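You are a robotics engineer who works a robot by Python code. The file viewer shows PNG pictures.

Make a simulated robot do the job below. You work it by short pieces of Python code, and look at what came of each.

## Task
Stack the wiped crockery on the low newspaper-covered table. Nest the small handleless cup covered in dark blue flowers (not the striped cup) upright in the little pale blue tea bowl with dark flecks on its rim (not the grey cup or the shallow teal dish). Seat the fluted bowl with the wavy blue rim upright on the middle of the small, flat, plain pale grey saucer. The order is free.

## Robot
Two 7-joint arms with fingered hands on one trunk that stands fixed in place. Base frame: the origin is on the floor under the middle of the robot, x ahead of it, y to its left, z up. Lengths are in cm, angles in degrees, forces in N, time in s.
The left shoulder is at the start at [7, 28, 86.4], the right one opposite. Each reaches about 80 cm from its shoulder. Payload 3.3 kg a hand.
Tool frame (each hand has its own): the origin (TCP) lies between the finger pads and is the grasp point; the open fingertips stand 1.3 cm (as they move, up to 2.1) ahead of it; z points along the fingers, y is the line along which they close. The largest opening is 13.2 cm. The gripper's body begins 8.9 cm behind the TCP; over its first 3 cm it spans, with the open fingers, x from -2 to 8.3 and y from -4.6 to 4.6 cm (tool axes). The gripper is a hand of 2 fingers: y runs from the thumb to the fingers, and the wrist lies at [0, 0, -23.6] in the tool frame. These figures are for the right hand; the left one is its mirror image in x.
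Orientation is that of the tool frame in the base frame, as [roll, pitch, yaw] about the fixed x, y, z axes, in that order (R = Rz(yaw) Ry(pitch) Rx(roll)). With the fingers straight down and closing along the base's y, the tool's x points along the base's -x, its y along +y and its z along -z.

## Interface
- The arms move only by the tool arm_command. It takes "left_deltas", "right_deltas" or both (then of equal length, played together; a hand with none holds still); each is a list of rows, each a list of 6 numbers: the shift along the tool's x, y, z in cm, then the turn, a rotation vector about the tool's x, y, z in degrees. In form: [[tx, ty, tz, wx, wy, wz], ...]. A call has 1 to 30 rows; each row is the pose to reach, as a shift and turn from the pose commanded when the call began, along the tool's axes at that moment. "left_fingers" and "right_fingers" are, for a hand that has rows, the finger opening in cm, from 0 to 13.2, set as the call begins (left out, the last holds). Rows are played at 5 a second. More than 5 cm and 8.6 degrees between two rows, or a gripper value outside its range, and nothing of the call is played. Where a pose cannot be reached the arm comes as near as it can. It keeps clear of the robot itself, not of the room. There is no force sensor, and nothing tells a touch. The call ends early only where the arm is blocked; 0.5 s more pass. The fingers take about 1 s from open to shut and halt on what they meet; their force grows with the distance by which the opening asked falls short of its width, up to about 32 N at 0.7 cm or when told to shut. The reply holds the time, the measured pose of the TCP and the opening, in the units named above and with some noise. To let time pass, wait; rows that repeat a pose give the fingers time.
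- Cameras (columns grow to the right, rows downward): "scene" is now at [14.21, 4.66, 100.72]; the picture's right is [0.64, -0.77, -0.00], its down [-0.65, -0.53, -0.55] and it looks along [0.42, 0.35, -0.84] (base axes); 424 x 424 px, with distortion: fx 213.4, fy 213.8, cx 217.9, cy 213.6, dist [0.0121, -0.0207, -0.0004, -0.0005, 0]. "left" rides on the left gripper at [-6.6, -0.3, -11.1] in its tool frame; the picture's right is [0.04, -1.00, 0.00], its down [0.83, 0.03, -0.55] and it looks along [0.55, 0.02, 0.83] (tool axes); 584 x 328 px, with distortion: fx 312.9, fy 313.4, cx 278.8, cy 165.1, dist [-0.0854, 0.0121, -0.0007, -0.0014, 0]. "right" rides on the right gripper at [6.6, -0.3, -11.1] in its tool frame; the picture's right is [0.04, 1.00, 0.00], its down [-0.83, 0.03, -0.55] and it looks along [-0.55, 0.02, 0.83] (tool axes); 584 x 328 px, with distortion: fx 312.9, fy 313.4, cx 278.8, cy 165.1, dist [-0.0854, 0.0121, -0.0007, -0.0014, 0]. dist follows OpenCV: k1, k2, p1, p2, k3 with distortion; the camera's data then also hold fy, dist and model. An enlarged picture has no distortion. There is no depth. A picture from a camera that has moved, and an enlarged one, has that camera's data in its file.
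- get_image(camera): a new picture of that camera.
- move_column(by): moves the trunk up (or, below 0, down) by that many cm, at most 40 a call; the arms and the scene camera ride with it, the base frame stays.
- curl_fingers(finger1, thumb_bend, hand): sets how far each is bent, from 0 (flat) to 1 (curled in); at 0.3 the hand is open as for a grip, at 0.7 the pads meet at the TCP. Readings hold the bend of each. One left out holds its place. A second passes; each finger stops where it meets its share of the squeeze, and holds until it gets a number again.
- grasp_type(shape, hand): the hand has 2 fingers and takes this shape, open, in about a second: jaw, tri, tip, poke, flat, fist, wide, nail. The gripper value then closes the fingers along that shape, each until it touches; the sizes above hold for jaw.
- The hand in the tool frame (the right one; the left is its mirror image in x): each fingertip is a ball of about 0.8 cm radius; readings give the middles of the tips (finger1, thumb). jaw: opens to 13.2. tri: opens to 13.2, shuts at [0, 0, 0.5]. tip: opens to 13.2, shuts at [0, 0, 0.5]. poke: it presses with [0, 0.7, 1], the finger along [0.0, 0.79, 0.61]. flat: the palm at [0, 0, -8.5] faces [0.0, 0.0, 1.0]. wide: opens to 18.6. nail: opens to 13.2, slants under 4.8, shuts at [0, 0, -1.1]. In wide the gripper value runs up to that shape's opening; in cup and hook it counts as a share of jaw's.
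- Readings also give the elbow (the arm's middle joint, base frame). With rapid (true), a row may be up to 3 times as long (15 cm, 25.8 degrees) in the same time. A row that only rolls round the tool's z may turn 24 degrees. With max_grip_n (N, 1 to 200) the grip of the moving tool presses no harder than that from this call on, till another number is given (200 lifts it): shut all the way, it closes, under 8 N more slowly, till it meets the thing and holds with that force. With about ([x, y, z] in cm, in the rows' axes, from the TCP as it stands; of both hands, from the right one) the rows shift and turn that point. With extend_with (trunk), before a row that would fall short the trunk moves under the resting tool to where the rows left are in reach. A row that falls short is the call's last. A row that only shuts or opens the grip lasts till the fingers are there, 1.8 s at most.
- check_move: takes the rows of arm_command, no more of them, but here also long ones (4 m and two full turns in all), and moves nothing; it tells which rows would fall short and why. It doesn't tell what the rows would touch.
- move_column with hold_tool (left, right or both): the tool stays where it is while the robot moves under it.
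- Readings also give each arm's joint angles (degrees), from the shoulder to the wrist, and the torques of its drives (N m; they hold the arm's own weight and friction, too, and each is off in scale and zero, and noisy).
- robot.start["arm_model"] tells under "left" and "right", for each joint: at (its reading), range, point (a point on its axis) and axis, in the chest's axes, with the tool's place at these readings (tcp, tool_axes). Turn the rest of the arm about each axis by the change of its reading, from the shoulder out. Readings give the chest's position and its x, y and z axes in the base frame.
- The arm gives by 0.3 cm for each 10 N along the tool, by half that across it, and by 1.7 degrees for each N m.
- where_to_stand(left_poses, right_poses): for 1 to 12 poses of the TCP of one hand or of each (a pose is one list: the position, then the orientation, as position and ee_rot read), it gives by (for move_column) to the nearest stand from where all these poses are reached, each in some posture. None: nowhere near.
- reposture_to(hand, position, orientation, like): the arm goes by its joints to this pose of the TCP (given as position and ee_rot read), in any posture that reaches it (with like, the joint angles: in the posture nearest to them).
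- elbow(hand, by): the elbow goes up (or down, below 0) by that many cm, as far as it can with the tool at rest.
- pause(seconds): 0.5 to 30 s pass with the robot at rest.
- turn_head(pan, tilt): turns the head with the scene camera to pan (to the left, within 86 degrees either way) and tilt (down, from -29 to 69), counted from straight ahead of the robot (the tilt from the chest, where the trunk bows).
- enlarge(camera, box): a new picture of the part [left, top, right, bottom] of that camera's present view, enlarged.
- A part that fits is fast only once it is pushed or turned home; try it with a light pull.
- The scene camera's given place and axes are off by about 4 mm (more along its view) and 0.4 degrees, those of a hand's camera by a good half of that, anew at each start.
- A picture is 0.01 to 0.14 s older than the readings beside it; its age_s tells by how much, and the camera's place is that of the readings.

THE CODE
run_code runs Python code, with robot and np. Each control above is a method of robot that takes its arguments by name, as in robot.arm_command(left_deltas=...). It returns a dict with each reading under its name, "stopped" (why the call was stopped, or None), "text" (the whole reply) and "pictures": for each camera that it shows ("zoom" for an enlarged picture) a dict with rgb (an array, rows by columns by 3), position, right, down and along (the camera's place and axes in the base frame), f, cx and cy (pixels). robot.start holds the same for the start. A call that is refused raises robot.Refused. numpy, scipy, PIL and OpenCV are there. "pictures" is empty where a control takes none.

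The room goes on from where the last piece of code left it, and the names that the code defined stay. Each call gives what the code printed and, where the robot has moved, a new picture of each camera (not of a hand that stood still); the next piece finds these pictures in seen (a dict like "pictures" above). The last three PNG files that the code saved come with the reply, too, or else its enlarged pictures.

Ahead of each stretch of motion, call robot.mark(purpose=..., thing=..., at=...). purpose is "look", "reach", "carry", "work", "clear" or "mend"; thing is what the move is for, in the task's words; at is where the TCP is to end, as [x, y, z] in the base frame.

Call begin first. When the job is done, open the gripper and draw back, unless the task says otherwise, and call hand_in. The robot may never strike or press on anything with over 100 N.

Request:
begin()

```text
The code runs in /workdir/runs/start0.
time: 0.0
left_position: [32.86, 45.07, 64.52]
left_ee_rot: [-179.8, -0.2, 180.0]
left_gripper_width: 13.2
left_shape: jaw
left_bend: [0.3, 0.3]
left_fingertips: [[-0.04, 7.43, 0.51], [-0.02, -7.5, 0.51]]
left_joint angles: [-0.7, 130.5, 2.3, 123.8, -54.3, 23.4, -132.3]
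left_joint torques: [4.78, 9.14, 4.36, -2.1, -0.01, -0.01, 0.03]
left_elbow: [14.58, 50.12, 104.1]
right_position: [34.46, 3.06, 59.55]
right_ee_rot: [-180.0, 0.0, -180.0]
right_gripper_width: 13.19
right_shape: jaw
right_bend: [0.3, 0.3]
right_fingertips: [[0.0, 7.34, 0.43], [-0.01, -7.43, 0.54]]
right_joint angles: [115.4, -16.2, -94.0, 85.0, -83.7, 11.6, 101.4]
right_joint torques: [11.68, 2.22, 4.62, -1.44, 0.01, 0.04, 0.02]
right_elbow: [33.81, -17.07, 91.88]
trunk travel left (down, up): [-15.0, 61.1]
chest position: [5.3, 0.17, 87.03]
chest axes: [[0.9703, -0.0002, -0.2417], [-0.0002, 1.0, -0.0017], [0.2417, 0.0017, 0.9703]]
head pan, tilt: [39.5, 56.7]
at 0 s; pictures: scene, right, left
```

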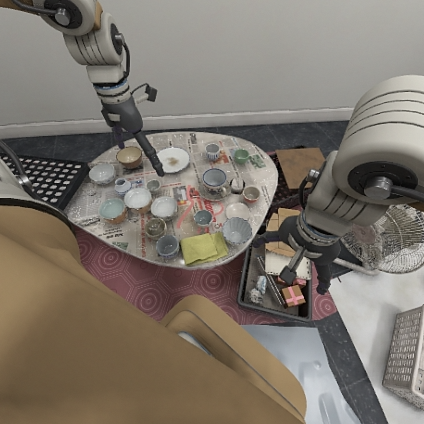

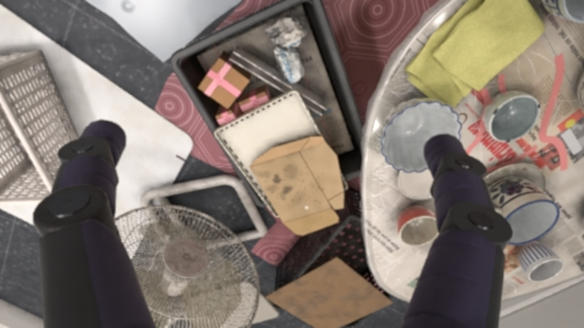

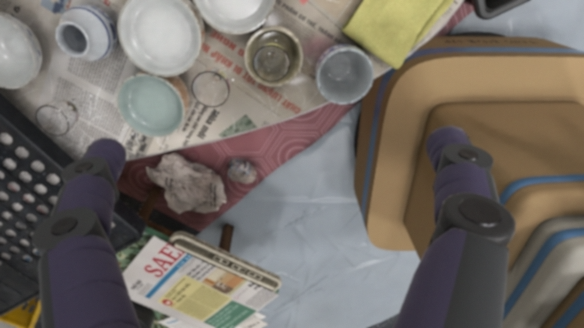

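```python
from PIL import Image
import json
print(robot.start.keys())
for k,v in robot.start['pictures'].items():
    print(k, {a:b for a,b in v.items() if a!='rgb'})
print(robot.start['arm_model'])
Z={}
for i,b in enumerate([[80,125,180,225],[170,125,270,225],[160,180,260,280]]):
    r=robot.enlarge(camera='scene', box=b)
    Z[i]=r['pictures']['zoom']
    print({a:b for a,b in Z[i].items() if a!='rgb'}, Z[i]['rgb'].shape)
```

```text
dict_keys(['stopped', 'text', 'time', 'left_position', 'left_ee_rot', 'left_gripper_width', 'left_shape', 'left_bend', 'left_fingertips', 'left_joint angles', 'left_joint torques', 'left_elbow', 'right_position', 'right_ee_rot', 'right_gripper_width', 'right_shape', 'right_bend', 'right_fingertips', 'right_joint angles', 'right_joint torques', 'right_elbow', 'trunk travel left (down, up)', 'chest position', 'chest axes', 'head pan, tilt', 'pictures', 'arm_model'])
scene {'position': array([ 14.21,   4.66, 100.72]), 'right': array([ 6.363e-01, -7.714e-01, -3.000e-04]), 'down': array([-0.6458, -0.5325, -0.5471]), 'along': array([ 0.4219,  0.3483, -0.8371]), 'f': 213.4, 'cx': 217.9, 'cy': 213.6, 'fy': 213.8, 'dist': array([ 0.0121, -0.0207, -0.0004, -0.0005,  0.    ]), 'model': 'radial', 'age_s': 0.031}
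right {'position': array([27.83,  2.96, 70.6 ]), 'right': array([-0.0395,  0.9993, -0.0016]), 'down': array([0.8324, 0.0338, 0.5532]), 'along': array([ 0.5527,  0.0205, -0.8331]), 'f': 312.9, 'cx': 278.8, 'cy': 165.1, 'fy': 313.4, 'dist': array([-0.0854,  0.0121, -0.0007, -0.0014,  0.    ]), 'model': 'radial', 'age_s': 0.05}
left {'position': array([39.28, 44.95, 75.46]), 'right': array([-0.0416, -0.9992,  0.0014]), 'down': array([-0.8328,  0.0355,  0.5524]), 'along': array([-0.552 ,  0.0218, -0.8336]), 'f': 312.9, 'cx': 278.8, 'cy': 165.1, 'fy': 313.4, 'dist': array([-0.0854,  0.0121, -0.0007, -0.0014,  0.    ]), 'model': 'radial', 'age_s': 0.054}
{'left': {'at': [-0.74, 130.48, 2.29, 123.83, -54.34, 23.38, -132.3], 'range': [[-66.0, 170.0], [-23.0, 147.0], [-147.0, 147.0], [2.0, 144.0], [-84.0, 84.0], [-115.0, 115.0], [-172.0, 172.0]], 'point': [[1.82, 21.27, -0.14], [1.82, 27.88, -0.13], [1.87, 34.51, 5.55], [4.83, 49.92, 18.87], [22.79, 42.88, 13.58], [26.39, 44.78, 7.79], [27.72, 44.79, 2.46]], 'axis': [[0.0004, -1.0, -0.0016], [0.9999, 0.0004, -0.0105], [-0.0065, -0.7596, -0.6504], [0.0317, 0.6499, -0.7593], [-0.5618, -0.6168, -0.5513], [-0.6532, 0.7397, -0.1619], [-0.2431, -0.0024, 0.97]], 'slides': [False, False, False, False, False, False, False], 'tcp': [32.13, 44.84, -15.13], 'tool_axes': [[-0.97, 0.0001, -0.2431], [-0.0005, 1.0, 0.0023], [0.2431, 0.0024, -0.97]]}, 'right': {'at': [115.39, -16.18, -94.02, 84.98, -83.67, 11.56, 101.43], 'range': [[-66.0, 170.0], [-23.0, 147.0], [-147.0, 147.0], [2.0, 144.0], [-84.0, 84.0], [-115.0, 115.0], [-172.0, 172.0]], 'point': [[1.84, -21.56, -0.21], [1.84, -28.17, -0.22], [9.41, -25.73, 3.4], [26.44, -17.35, 11.33], [26.09, 2.58, 9.68], [29.12, 2.89, 3.29], [30.46, 2.9, -2.04]], 'axis': [[0.0004, -1.0, -0.0016], [0.4309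, 0.0016, -0.9024], [0.8665, 0.2784, 0.4143], [-0.4475, 0.0657, 0.8918], [0.8825, 0.1934, 0.4286], [-0.1928, 0.9802, -0.0454], [0.2433, 0.0029, -0.9699]], 'slides': [False, False, False, False, False, False, False], 'tcp': [34.87, 2.95, -19.63], 'tool_axes': [[-0.97, 0.0002, -0.2433], [-0.0005, 1.0, 0.0028], [0.2433, 0.0029, -0.9699]]}}
{'position': array([ 14.21,   4.66, 100.72]), 'right': array([ 6.363e-01, -7.714e-01, -3.000e-04]), 'down': array([-0.6458, -0.5325, -0.5471]), 'along': array([ 0.4219,  0.3483, -0.8371]), 'f': 905.9, 'cx': 584.5, 'cy': 375.2, 'age_s': 0.031} (424, 424, 3)
{'position': array([ 14.21,   4.66, 100.72]), 'right': array([ 6.363e-01, -7.714e-01, -3.000e-04]), 'down': array([-0.6458, -0.5325, -0.5471]), 'along': array([ 0.4219,  0.3483, -0.8371]), 'f': 905.1, 'cx': 203.1, 'cy': 375.1, 'age_s': 0.031} (424, 424, 3)
{'position': array([ 14.21,   4.66, 100.72]), 'right': array([ 6.363e-01, -7.714e-01, -3.000e-04]), 'down': array([-0.6458, -0.5325, -0.5471]), 'along': array([ 0.4219,  0.3483, -0.8371]), 'f': 905.9, 'cx': 245.3, 'cy': 142.6, 'age_s': 0.031} (424, 424, 3)
at 0 s; pictures: 002_zoom.png, 003_zoom.png, 004_zoom.png
```

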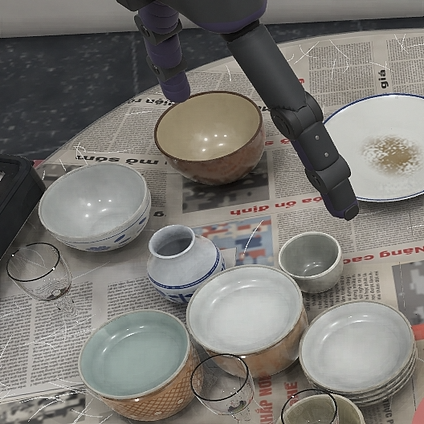

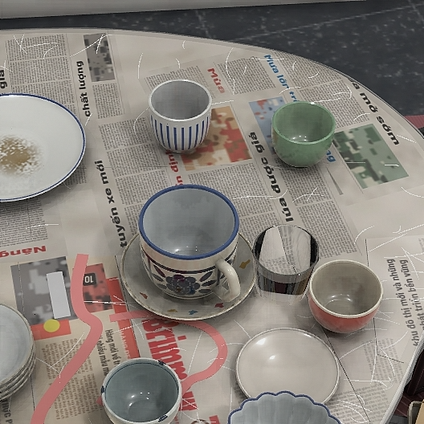

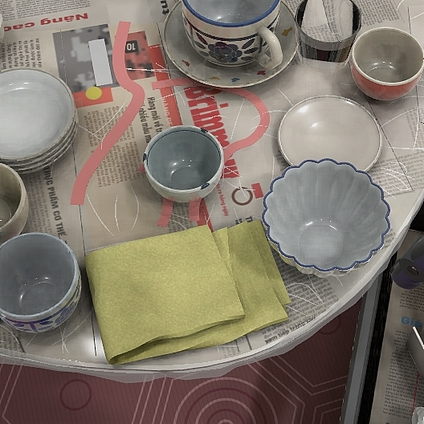

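```python
def save(rgb,name,scale=2):
    im=Image.fromarray(np.asarray(rgb).astype('uint8'))
    im=im.resize((int(im.width*scale),int(im.height*scale)),Image.LANCZOS)
    im.save(name)
def zoom(cam,box,name,scale=2):
    r=robot.enlarge(camera=cam, box=box)
    p=r['pictures']['zoom']
    Z[name]=p
    save(p['rgb'],name+'.png',scale)
    print(name,p['rgb'].shape,p['f'],p['cx'],p['cy'])
    return p
zoom('scene',[130,200,201,271],'s_cup')
zoom('scene',[188,185,259,256],'s_bowl')
zoom('left',[220,0,400,120],'l_cup')
```

```text
s_cup (424, 424, 3) 1277.3 525.2 81.2
s_bowl (424, 424, 3) 1275.6 178.5 170.7
l_cup (327, 584, 3) 813.0 206.3 444.5
at 0 s; pictures: s_cup.png, s_bowl.png, l_cup.png
```

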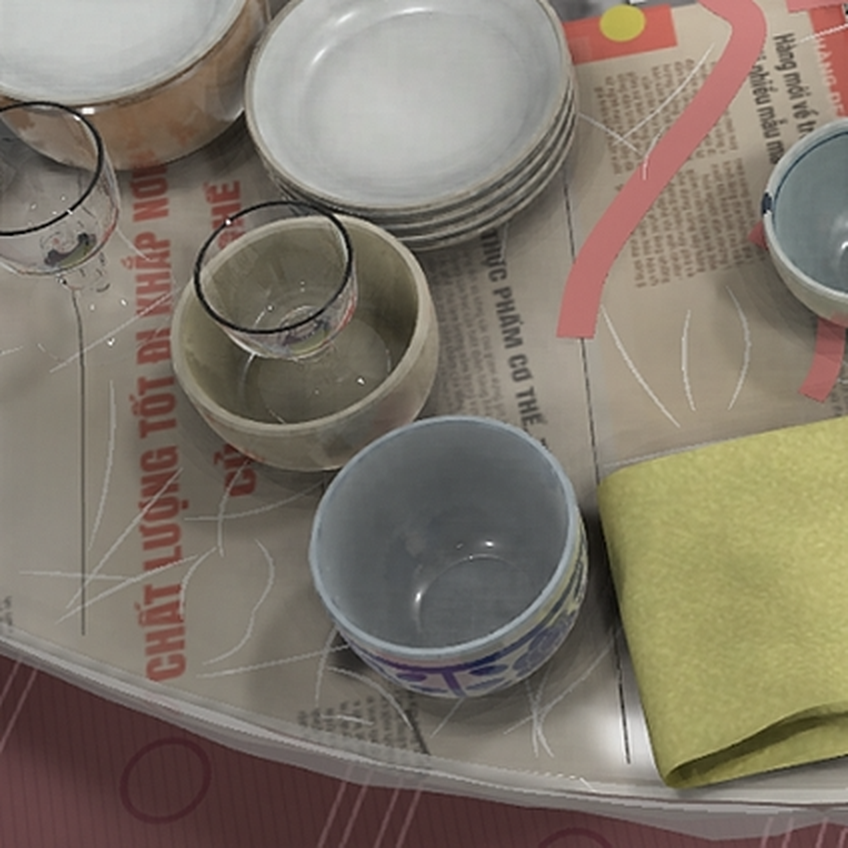

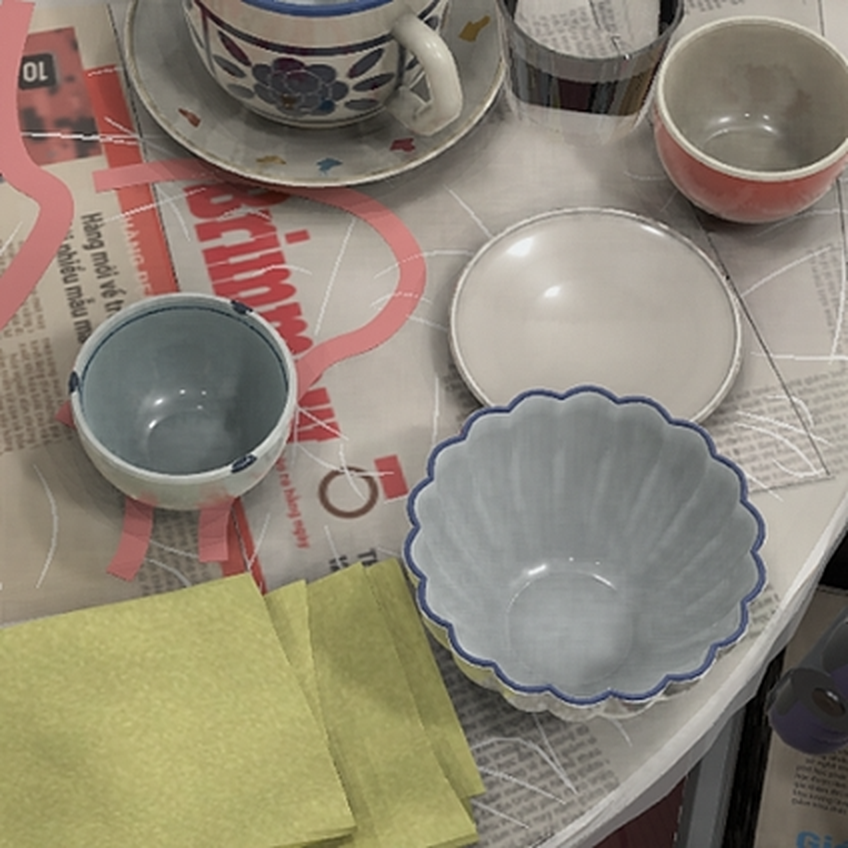

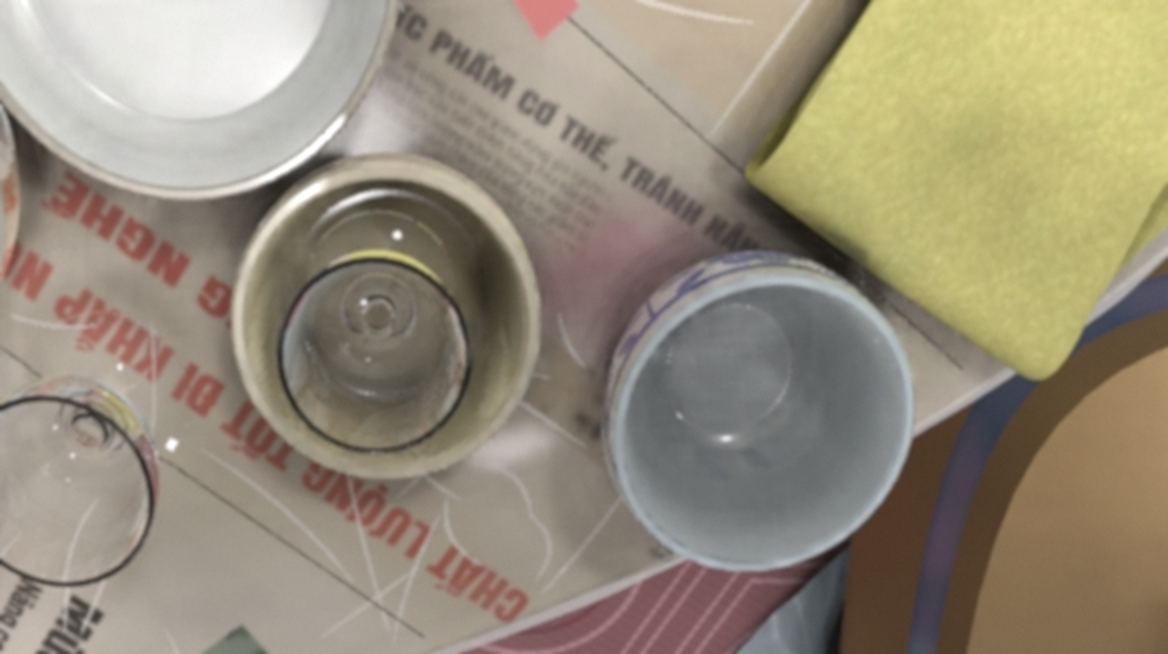

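```python
zoom('scene',[85,150,156,221],'s_left')
zoom('scene',[195,135,266,206],'s_far')
zoom('right',[370,60,584,300],'r_bowl')
```

```text
s_left (424, 424, 3) 1277.3 793.6 379.3
s_far (424, 424, 3) 1273.9 136.8 468.3
r_bowl (327, 584, 3) 386.0 160.8 142.1
at 0 s; pictures: s_left.png, s_far.png, r_bowl.png
```

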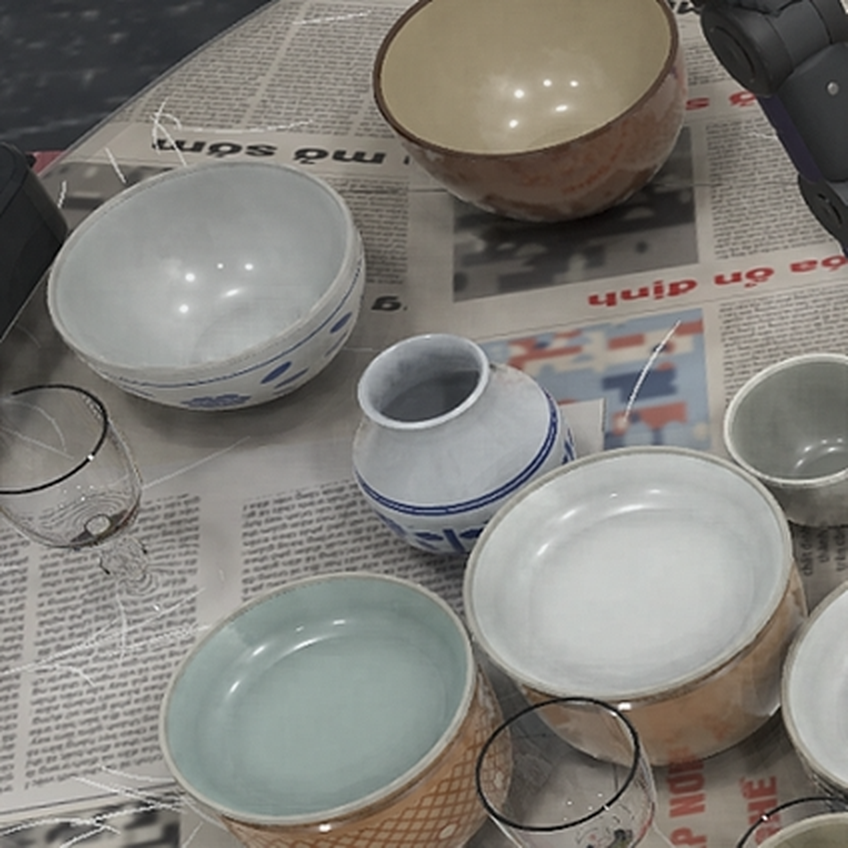

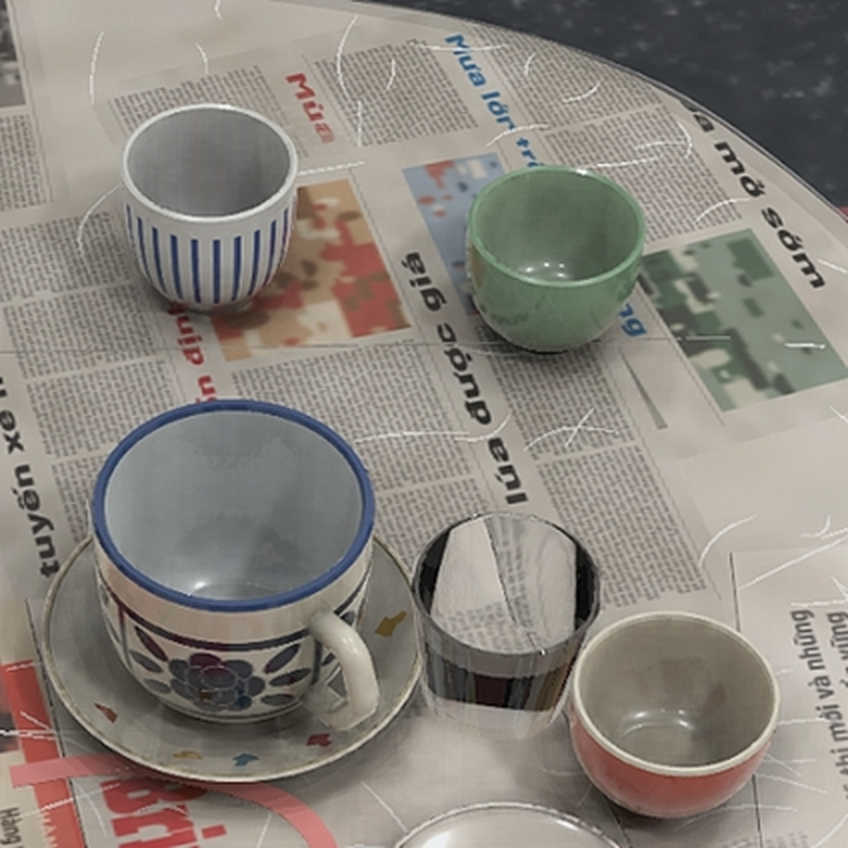

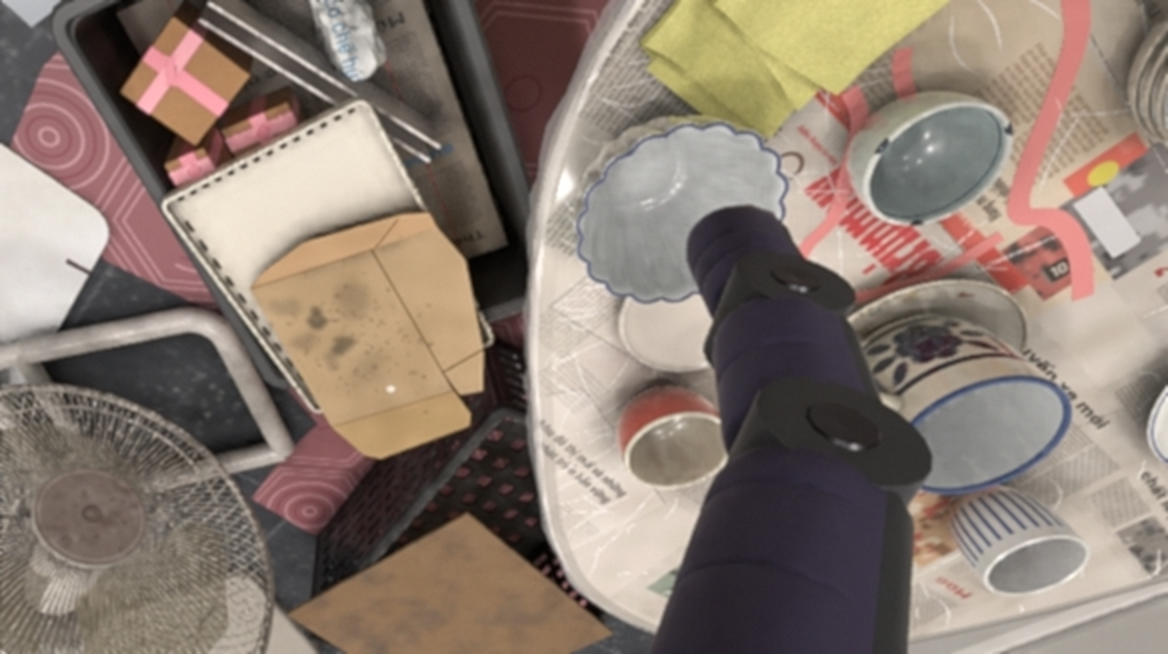

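```python
import cv2
from scipy.optimize import least_squares
from scipy.spatial.transform import Rotation as Rot
def ray(p,u,v):
    fx=p['f']; fy=p.get('fy',fx)
    if 'dist' in p and p['dist'] is not None:
        K=np.array([[fx,0,p['cx']],[0,fy,p['cy']],[0,0,1]])
        x,y=cv2.undistortPoints(np.array([[[u,v]]],float),K,np.array(p['dist'],float))[0,0]
    else:
        x=(u-p['cx'])/fx; y=(v-p['cy'])/fy
    d=np.array(p['right'])*x+np.array(p['down'])*y+np.array(p['along'])
    return np.array(p['position'],float), d/np.linalg.norm(d)
def proj(p,X):
    X=np.atleast_2d(X)-np.array(p['position'])
    c=np.stack([X@np.array(p['right']),X@np.array(p['down']),X@np.array(p['along'])],1)
    x=c[:,0]/c[:,2]; y=c[:,1]/c[:,2]
    if 'dist' in p and p['dist'] is not None:
        k1,k2,p1,p2,k3=p['dist']; r2=x*x+y*y
        f=1+k1*r2+k2*r2**2+k3*r2**3
        x,y=x*f+2*p1*x*y+p2*(r2+2*x*x), y*f+p1*(r2+2*y*y)+2*p2*x*y
    return np.stack([p['f']*x+p['cx'],p.get('fy',p['f'])*y+p['cy']],1)
def s2(u,v,s=2): return ((u+0.5)/s-0.5,(v+0.5)/s-0.5)
def tri(obs):
    A=np.zeros((3,3));b=np.zeros(3);R=[]
    for p,u,v in obs:
        o,d=ray(p,u,v); M=np.eye(3)-np.outer(d,d); A+=M;b+=M@o;R.append((o,d))
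    X=np.linalg.solve(A,b)
    return X,[np.linalg.norm(np.cross(X-o,d)) for o,d in R]
def onz(p,u,v,z):
    o,d=ray(p,u,v); return o+d*(z-o[2])/d[2]
def T(*o): 
    X,e=tri([(Z[n],*s2(u,v)) for n,u,v in o]); return np.round(X,2),np.round(e,2)
print('cup rim centre',T(('s_cup',446,537),('l_cup',763,423)))
print('cloth corner',T(('s_cup',672,785),('l_cup',1040,378)))
print('cloth corner2',T(('s_cup',600,483),('l_cup',748,175)))
print('line end',T(('s_cup',628,762),('l_cup',963,368)))
print('line end2',T(('s_cup',83,634),('l_cup',423,636)))
print('glass rim',T(('s_cup',275,267),('l_cup',374,355)))
print('olive bowl rim',T(('s_cup',304,325),('l_cup',387,316)))
print('tea rim',T(('s_bowl',186,386),('r_bowl',936,160)))
print('fleck1',T(('s_bowl',75,382),('r_bowl',1008,128)))
print('fleck2',T(('s_bowl',243,463),('r_bowl',884,146)))
print('fleck3',T(('s_bowl',240,307),('r_bowl',917,222)))
print('flute rim',T(('s_bowl',585,545),('r_bowl',682,212)))
print('red cup rim',T(('s_far',675,693),('r_bowl',676,450)))
print('yellow dot',T(('s_cup',621,22),('r_bowl',1102,173)))
print('big cup',T(('s_far',234,505),('r_bowl',985,433)))
```

```text
cup rim centre (array([26.57, 36.76, 35.93]), array([0.15, 0.15]))
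cloth corner (array([26.15, 28.51, 31.61]), array([0.23, 0.23]))
cloth corner2 (array([31.51, 36.69, 31.54]), array([0.21, 0.21]))
line end (array([26.1 , 30.29, 30.49]), array([0.15, 0.15]))
line end2 (array([18.74, 45.37, 30.51]), array([0.13, 0.13]))
glass rim (array([29.01, 46.13, 37.38]), array([0.16, 0.16]))
olive bowl rim (array([29.02, 45.92, 34.22]), array([0.08, 0.08]))
tea rim (array([43.61, 35.92, 33.01]), array([0.03, 0.03]))
fleck1 (array([41.61, 38.75, 32.98]), array([0.06, 0.06]))
fleck2 (array([42.74, 32.7 , 33.12]), array([0.11, 0.11]))
fleck3 (array([47.11, 36.59, 33.02]), array([0.13, 0.13]))
flute rim (array([46.09, 22.34, 35.06]), array([0.03, 0.03]))
red cup rim (array([64.7 , 28.41, 33.27]), array([0.3, 0.3]))
yellow dot (array([45.77, 50.18, 28.41]), array([0.14, 0.14]))
big cup (array([58.26, 42.7 , 37.9 ]), array([0.04, 0.04]))
at 0 s; pictures: none, as the robot has not moved
```

```python
zoom('scene',[85,70,195,180],'s_hand')
zoom('left',[0,0,292,164],'l_left')
zoom('right',[484,0,584,56],'r_cup')
print(robot.where_to_stand(left_poses=[[26.6,36.8,34,180,0,90],[43.6,35.9,36,180,0,90],[46,22.3,34,180,0,90],[55,26,35,180,0,90]])['text'])
print(robot.where_to_stand(left_poses=[[26.6,36.8,34,180,0,270],[43.6,35.9,36,180,0,270],[46,22.3,34,180,0,270],[55,26,35,180,0,270]])['text'])
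print(robot.where_to_stand(left_poses=[[46,22.3,34,180,0,180],[55,26,35,180,0,180]])['text'])
```

```text
s_hand (424, 424, 3) 819.4 511.6 552.3
l_left (327, 584, 3) 572.1 557.6 328.9
r_cup (327, 584, 3) 1454.1 -1004.0 856.3
by: -10.0
by: -10.0
by: -10.0
at 0 s; pictures: scene, s_hand.png, l_left.png, r_cup.png
```

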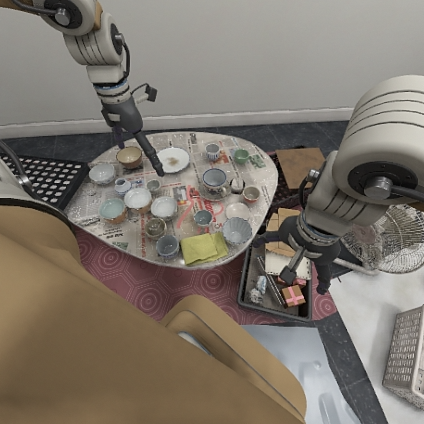

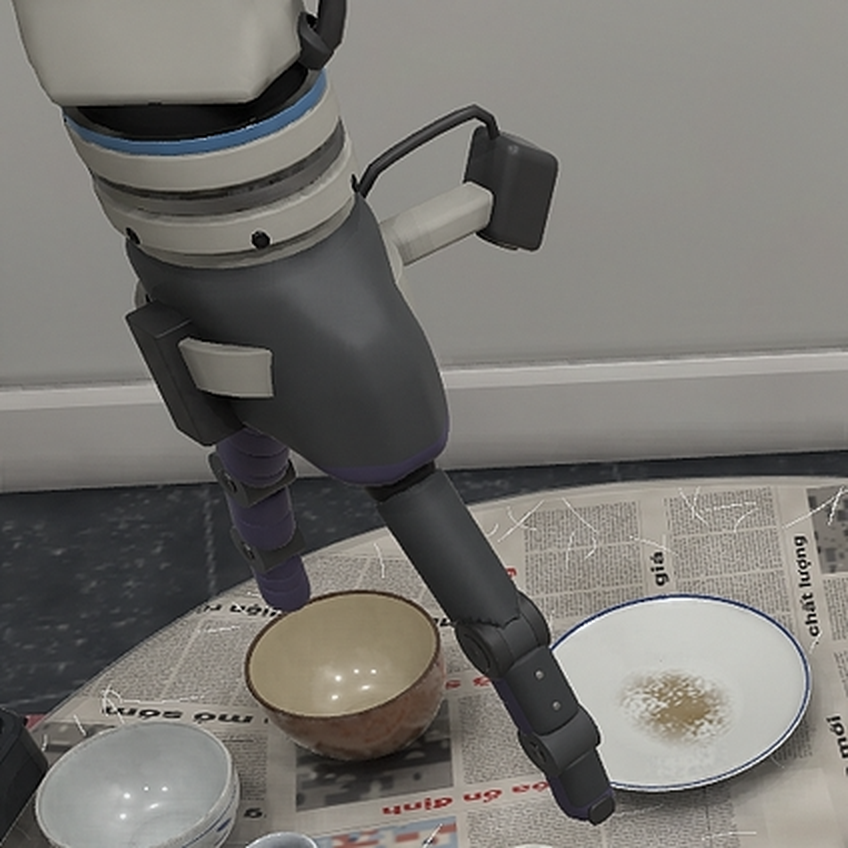

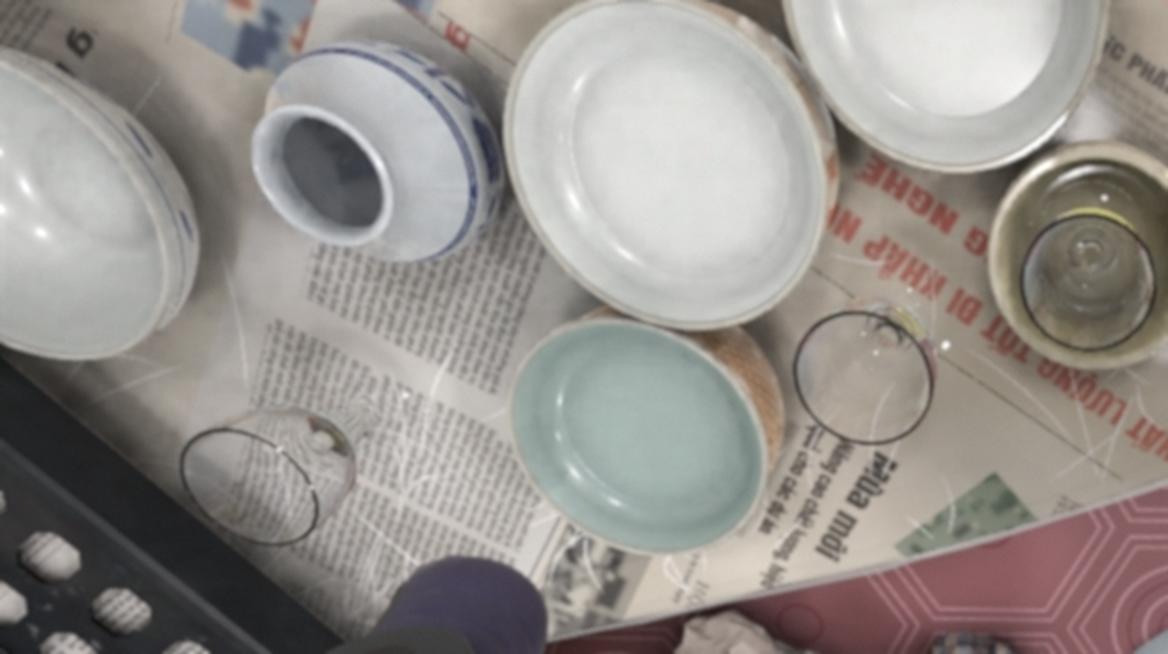

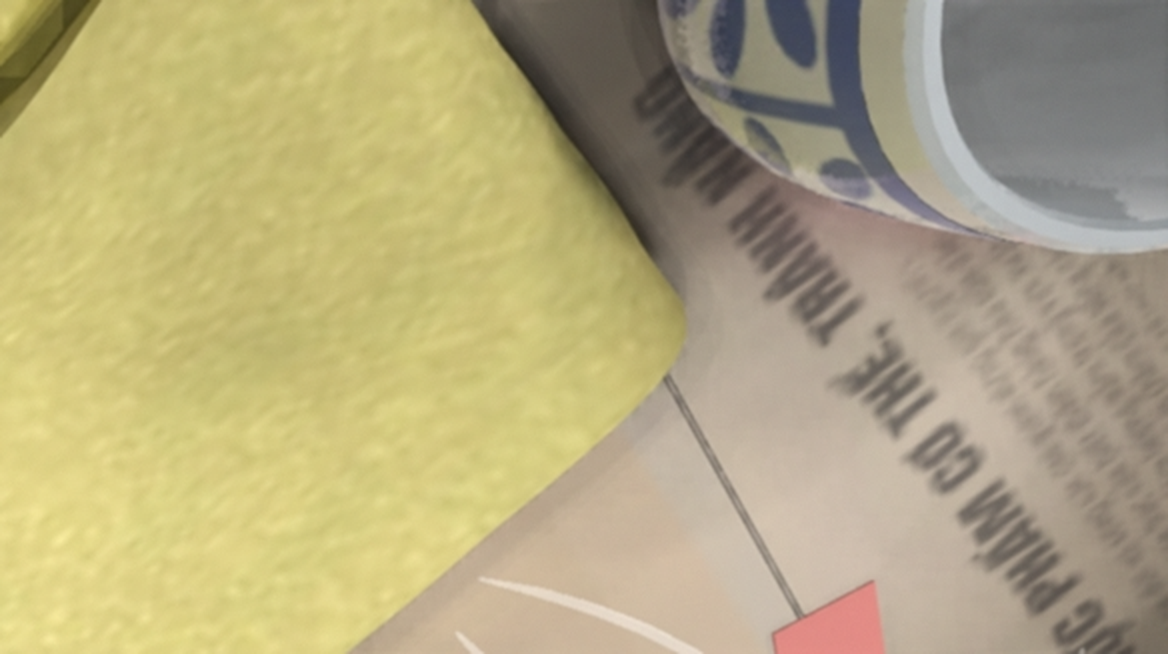

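```python
def ortho(p,z,xr=(15,75),yr=(10,70),res=0.06):
    xs=np.arange(xr[1],xr[0],-res); ys=np.arange(yr[1],yr[0],-res)
    X,Y=np.meshgrid(xs,ys,indexing='ij')
    P=np.stack([X.ravel(),Y.ravel(),np.full(X.size,z)],1)
    uv=proj(p,P).astype('float32')
    dep=(P-np.array(p['position']))@np.array(p['along'])
    uv[dep<1]=-10
    mu=uv[:,0].reshape(X.shape); mv=uv[:,1].reshape(X.shape)
    img=cv2.remap(np.ascontiguousarray(p['rgb']).astype('uint8'),mu,mv,cv2.INTER_CUBIC)
    h,w=p['rgb'].shape[:2]
    m=(mu>=0)&(mu<=w-1)&(mv>=0)&(mv<=h-1)
    return img,m
def tiles(cam,boxes):
    return [robot.enlarge(camera=cam,box=b)['pictures']['zoom'] for b in boxes]
def mosaic(ps,z,**k):
    out=None
    for p in ps:
        i,m=ortho(p,z,**k)
        if out is None: out=np.zeros_like(i); M=np.zeros(m.shape,bool)
        out[m]=i[m]; M|=m
    return out,M
S0=tiles('scene',[[x,y,x+71,y+71] for x in (90,150,210) for y in (130,165,200)])
L0=tiles('left',[[x,y,x+160,y+90] for x in (60,190,320) for y in (0,70)])
R0=tiles('right',[[x,y,x+130,y+73] for x in (350,454) for y in (0,60,120,180,240)])
ms,Ms=mosaic(S0,30);ml,Ml=mosaic(L0,30);mr,Mr=mosaic(R0,30)
save(ms,'ms.png',1);save(ml,'ml.png',1);save(mr,'mr.png',1)
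```

```text
at 0 s; pictures: ms.png, ml.png, mr.png
```

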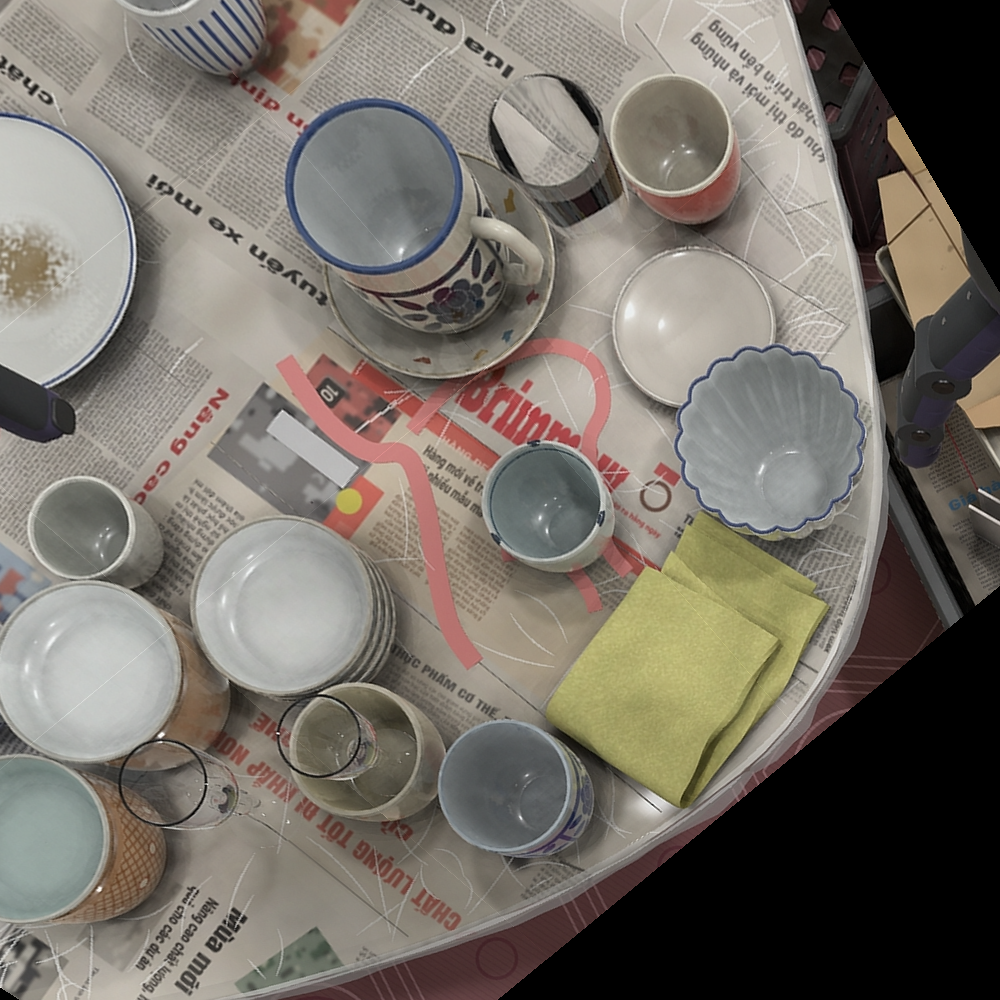

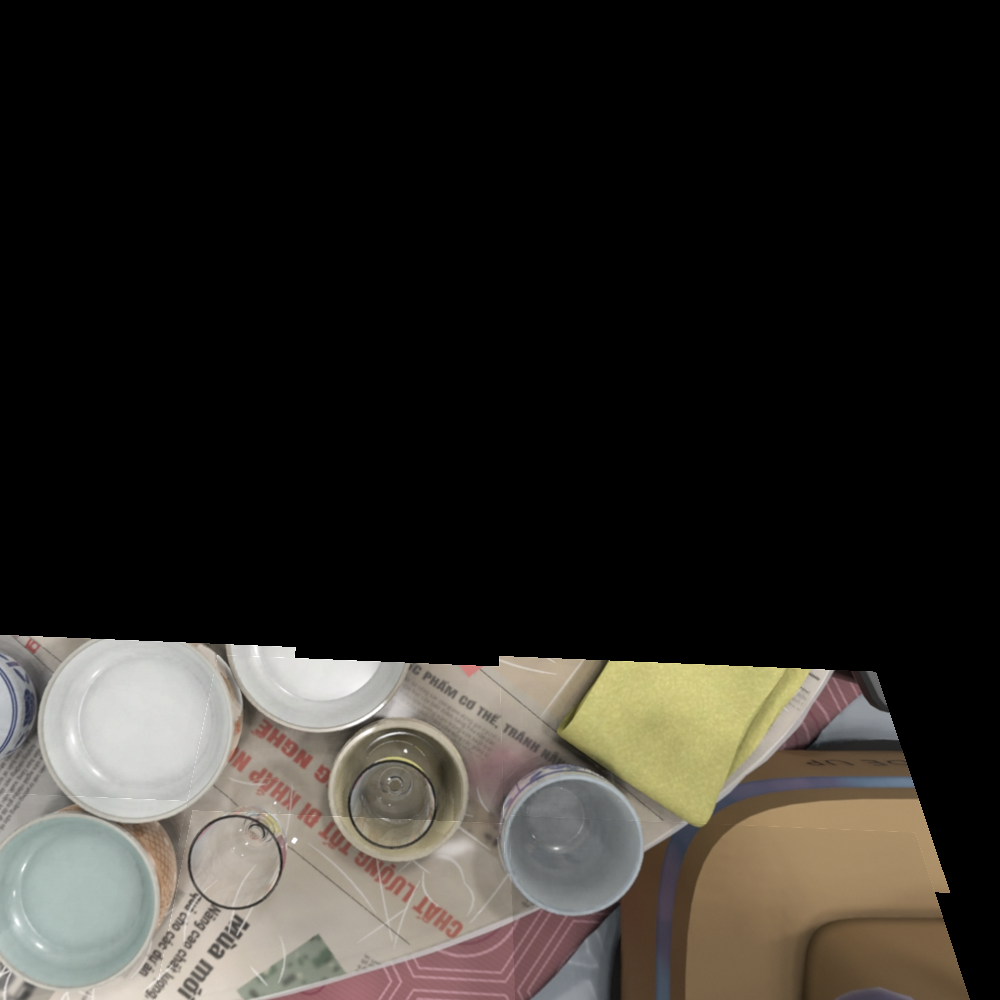

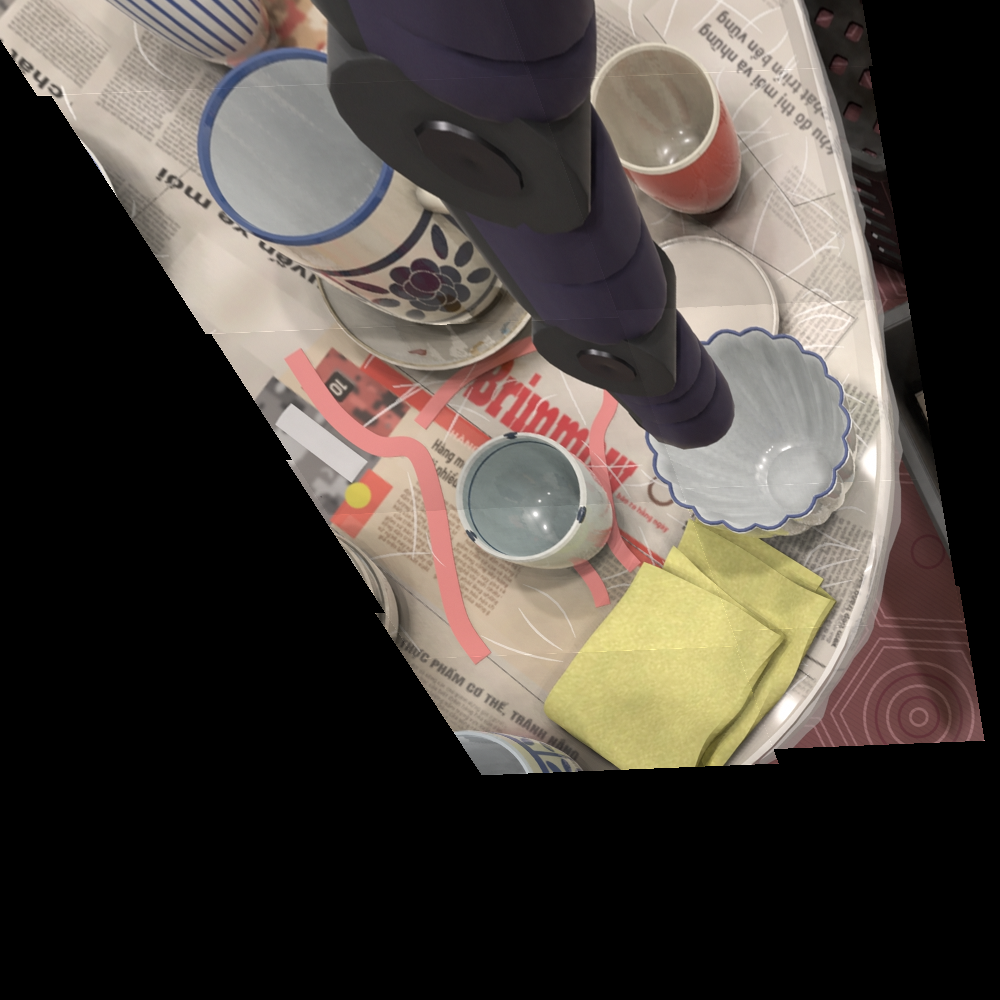

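```python
P0=robot.start['pictures']
for n,a,b in [('gift',(293,295),(224,84)),('crate corner',(312,322),(172,58)),('cardboard',(278,218),(300,195)),('fan hub',(398,232),(188,258))]:
    X,e=tri([(P0['scene'],*a),(P0['right'],*b)]);print(n,np.round(X,1),np.round(e,1))
for poses in ([[26.6,36.8,34,180,0,230],[43.6,35.9,36,180,0,230]],[[46,22.3,33.5,180,0,215]],[[55,28,34,180,0,210]],[[26.6,36.8,34,180,0,230],[26.6,36.8,46,180,0,230],[43.6,35.9,36,180,0,230],[46,22.3,33.5,180,0,215],[55,28,34,180,0,210],[55,28,48,180,0,210]]):
    print(robot.where_to_stand(left_poses=poses)['text'])
def Rof(rpy): return Rot.from_euler('xyz',rpy,degrees=True)
def rowto(p0,R0,p,R):
    return list(R0.inv().apply(np.array(p,float)-np.array(p0,float)))+list((R0.inv()*R).as_rotvec(degrees=True))
p0=robot.start['left_position'];R0_=Rof(robot.start['left_ee_rot'])
rows=[rowto(p0,R0_,p,Rof([180,0,y])) for p,y in [([26.6,36.8,46],230),([26.6,36.8,34],230),([43.6,35.9,42],230),([43.6,35.9,36],230),([46,22.3,42],215),([46,22.3,33.5],215)]]
print(robot.check_move(left_deltas=rows)['text'])
zoom('scene',[230,150,360,330],'s_right')
```

```text
gift [44.1 -4.8 23.3] [0.3 0.3]
crate corner [ 42.8 -15.3  15.5] [0.1 0.1]
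cardboard [60.3 10.9 32.2] [3.5 3.5]
fan hub [109.8 -28.    5.4] [4.8 4.8]
by: -10.0
by: -10.0
by: -10.0
by: None
left hand would fall short: row 2, 3, 4, 5, 6 (row 2: joint 1, 2 at its end (1 is at the shoulder); short by 4.7 cm and 0.0 degrees; another posture of the arm reaches the last pose; with extend_with the robot looks for a place from which the rows are in reach)
left fingertips at the last pose, as now bent (base frame): [[41.8, 28.4, 32.9], [50.4, 16.2, 32.9]]
s_right (424, 424, 3) 502.2 29.7 149.2
at 0 s; pictures: scene, s_right.png
```

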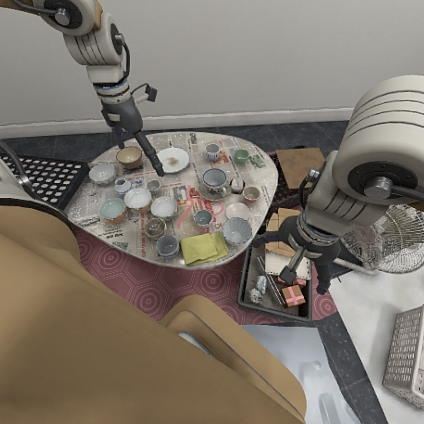

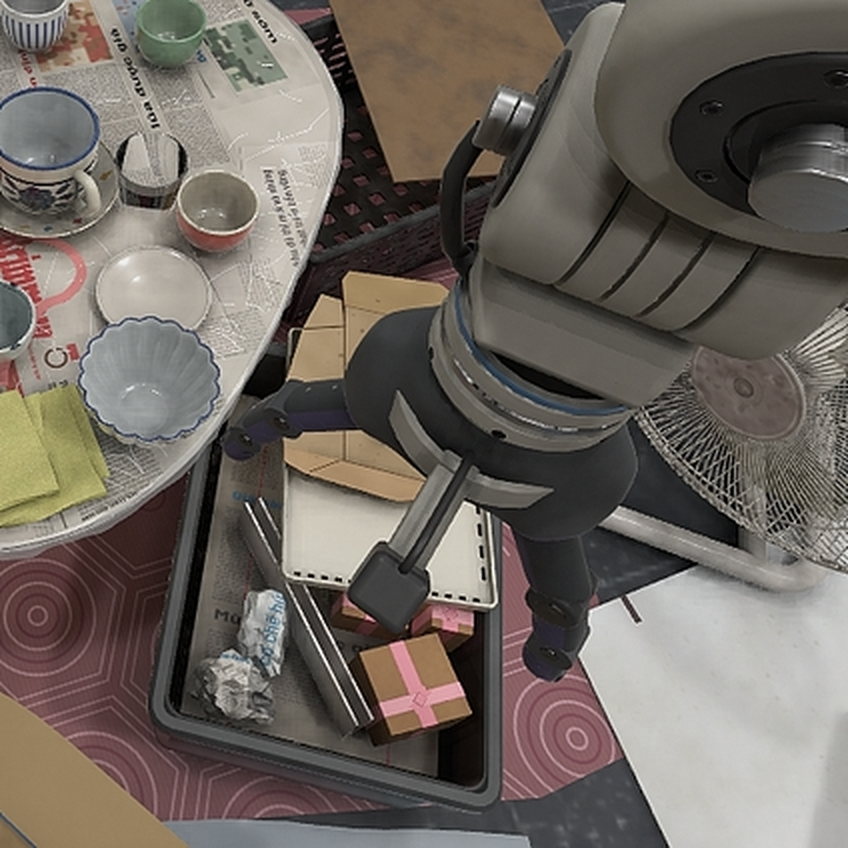

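```python
for y in (230,210,180,130,110,90):
    out=[]
    for p in ([26.6,36.8,34],[26.6,36.8,46],[43.6,35.9,36],[43.6,35.9,46],[46,22.3,33.5],[46,22.3,44],[55,28,34],[55,28,48]):
        out.append(robot.where_to_stand(left_poses=[p+[180,0,y]])['text'].replace('by: ',''))
    print(y,out)
AM=robot.start['arm_model']['left']
q0=np.array(AM['at']);LIM=np.array(AM['range']);PT=np.array(AM['point']);AX=np.array(AM['axis']);AX/=np.linalg.norm(AX,axis=1)[:,None]
def fk(q):
    R=np.eye(3);t=np.zeros(3);pts=[]
    for i in range(7):
        pts.append(R@PT[i]+t)
        Ri=Rot.from_rotvec(AX[i]*np.radians(q[i]-q0[i])).as_matrix()
        t=t+R@(PT[i]-Ri@PT[i]);R=R@Ri
    return R@np.array(AM['tcp'])+t, R@np.array(AM['tool_axes']).T, np.array(pts)
def chest(r): return np.array(r['chest position']),np.array(r['chest axes']).T
c,Rc=chest(robot.start)
p,R,pts=fk(q0);print(c+Rc@p, np.round(Rc@R,3)); print(np.round(c+pts@Rc.T,1))
```

```text
230 ['0.0', '0.0', '-10.0', '0.0', '-10.0', '0.0', '-10.0', '-10.0']
210 ['0.0', '0.0', '-10.0', '0.0', '-10.0', '0.0', '-10.0', '0.0']
180 ['0.0', '0.0', '-10.0', '0.0', '-10.0', '0.0', '-10.0', '-10.0']
130 ['0.0', '0.0', '-10.0', '0.0', '-10.0', '0.0', '-10.0', '-10.0']
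110 ['0.0', '0.0', '-10.0', '0.0', '-10.0', '0.0', '-10.0', '-10.0']
90 ['0.0', '0.0', '-10.0', '0.0', '-10.0', '0.0', '-10.0', '-10.0']
[32.80985  44.977853 64.507312] [[-1.    -0.     0.001]
 [-0.     1.     0.001]
 [-0.001  0.001 -1.   ]]
[[  7.   21.4  86.4]
 [  7.   28.   86.4]
 [  8.4  34.7  91.9]
 [ 14.5  50.1 104.1]
 [ 30.7  43.1  94.6]
 [ 32.8  45.   88.1]
 [ 32.8  45.   82.6]]
at 0 s; pictures: scene
```

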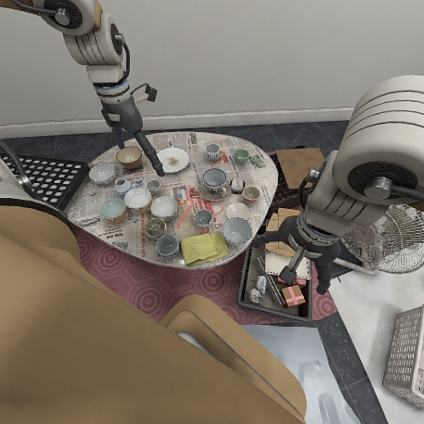

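```python
rng=np.random.default_rng(0)
def ik(p,R,c,Rc,qi,w=1e-3,margin=2):
    pl=Rc.T@(np.array(p)-c);Rl=Rc.T@R.as_matrix()
    def f(q):
        a,B,_=fk(q)
        return np.r_[a-pl,Rot.from_matrix(Rl.T@B).as_rotvec()*20,w*(q-qi)]
    s=least_squares(f,np.clip(qi,LIM[:,0]+margin+.01,LIM[:,1]-margin-.01),bounds=(LIM[:,0]+margin,LIM[:,1]-margin),max_nfev=60)
    return s.x,np.linalg.norm(s.fun[:6])
# reach vs elbow
for q4 in (2,20,40,60,90,120,144):
    q=q0.copy();q[3]=q4;_,_,pts=fk(q);print(q4,np.linalg.norm(pts[5]-pts[1]).round(1))
for name,p in [('cup',[26.6,36.8,34]),('tea',[43.6,35.9,36]),('bowl',[46,22.3,33.5]),('saucer',[55,28,34])]:
    for y in (230,180,110):
        sols=[]
        for k in range(6):
            qi=q0 if k==0 else rng.uniform(LIM[:,0],LIM[:,1])
            q,e=ik(p,Rof([180,0,y]),c,Rc,qi)
            sols.append((round(e,2),np.round(q).tolist()))
        print(name,y,sols[0],min(sols))
```

```text
2 53.5
20 53.5
40 52.1
60 49.2
90 42.1
120 32.3
144 23.1
cup 230 (np.float64(5.16), [-64.0, 145.0, 0.0, 118.0, -5.0, -16.0, -73.0]) (np.float64(0.0), [1.0, -10.0, 31.0, 112.0, -17.0, -96.0, 125.0])
cup 180 (np.float64(0.0), [24.0, 55.0, -41.0, 107.0, -74.0, -41.0, -153.0]) (np.float64(0.0), [24.0, 55.0, -41.0, 107.0, -74.0, -41.0, -153.0])
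cup 110 (np.float64(7.91), [-64.0, 145.0, 13.0, 124.0, -25.0, -21.0, -170.0]) (np.float64(0.0), [17.0, 49.0, -27.0, 106.0, -82.0, -45.0, 134.0])
tea 230 (np.float64(5.52), [-64.0, 145.0, 17.0, 97.0, -17.0, 1.0, -72.0]) (np.float64(0.0), [32.0, 5.0, -1.0, 77.0, 46.0, -97.0, 94.0])
tea 180 (np.float64(5.52), [-64.0, 145.0, 17.0, 97.0, -17.0, 1.0, -122.0]) (np.float64(0.0), [30.0, 2.0, 20.0, 80.0, -29.0, -97.0, 99.0])
tea 110 (np.float64(9.15), [-64.0, 145.0, 23.0, 105.0, -27.0, -9.0, -170.0]) (np.float64(0.0), [55.0, 35.0, -44.0, 64.0, -82.0, -39.0, 120.0])
bowl 230 (np.float64(12.69), [-64.0, 145.0, 27.0, 105.0, -18.0, -4.0, -68.0]) (np.float64(0.0), [36.0, -6.0, -12.0, 66.0, 36.0, -88.0, 118.0])
bowl 180 (np.float64(12.69), [-64.0, 145.0, 27.0, 105.0, -18.0, -4.0, -118.0]) (np.float64(0.0), [81.0, 16.0, -107.0, 59.0, -59.0, -7.0, -136.0])
bowl 110 (np.float64(13.98), [-64.0, 145.0, 32.0, 109.0, -25.0, -8.0, -170.0]) (np.float64(0.0), [68.0, 17.0, -73.0, 52.0, -71.0, -29.0, 135.0])
saucer 230 (np.float64(13.5), [-64.0, 145.0, 27.0, 93.0, -18.0, 2.0, -73.0]) (np.float64(0.0), [65.0, 3.0, -6.0, 18.0, -17.0, -68.0, 157.0])
saucer 180 (np.float64(13.5), [-64.0, 145.0, 27.0, 93.0, -18.0, 2.0, -123.0]) (np.float64(0.0), [61.0, -0.0, -0.0, 24.0, -0.0, -72.0, 90.0])
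saucer 110 (np.float64(15.55), [-64.0, 145.0, 28.0, 96.0, -20.0, -2.0, -170.0]) (np.float64(0.0), [65.0, -3.0, 6.0, 18.0, 17.0, -67.0, 3.0])
at 0 s; pictures: none, as the robot has not moved
```

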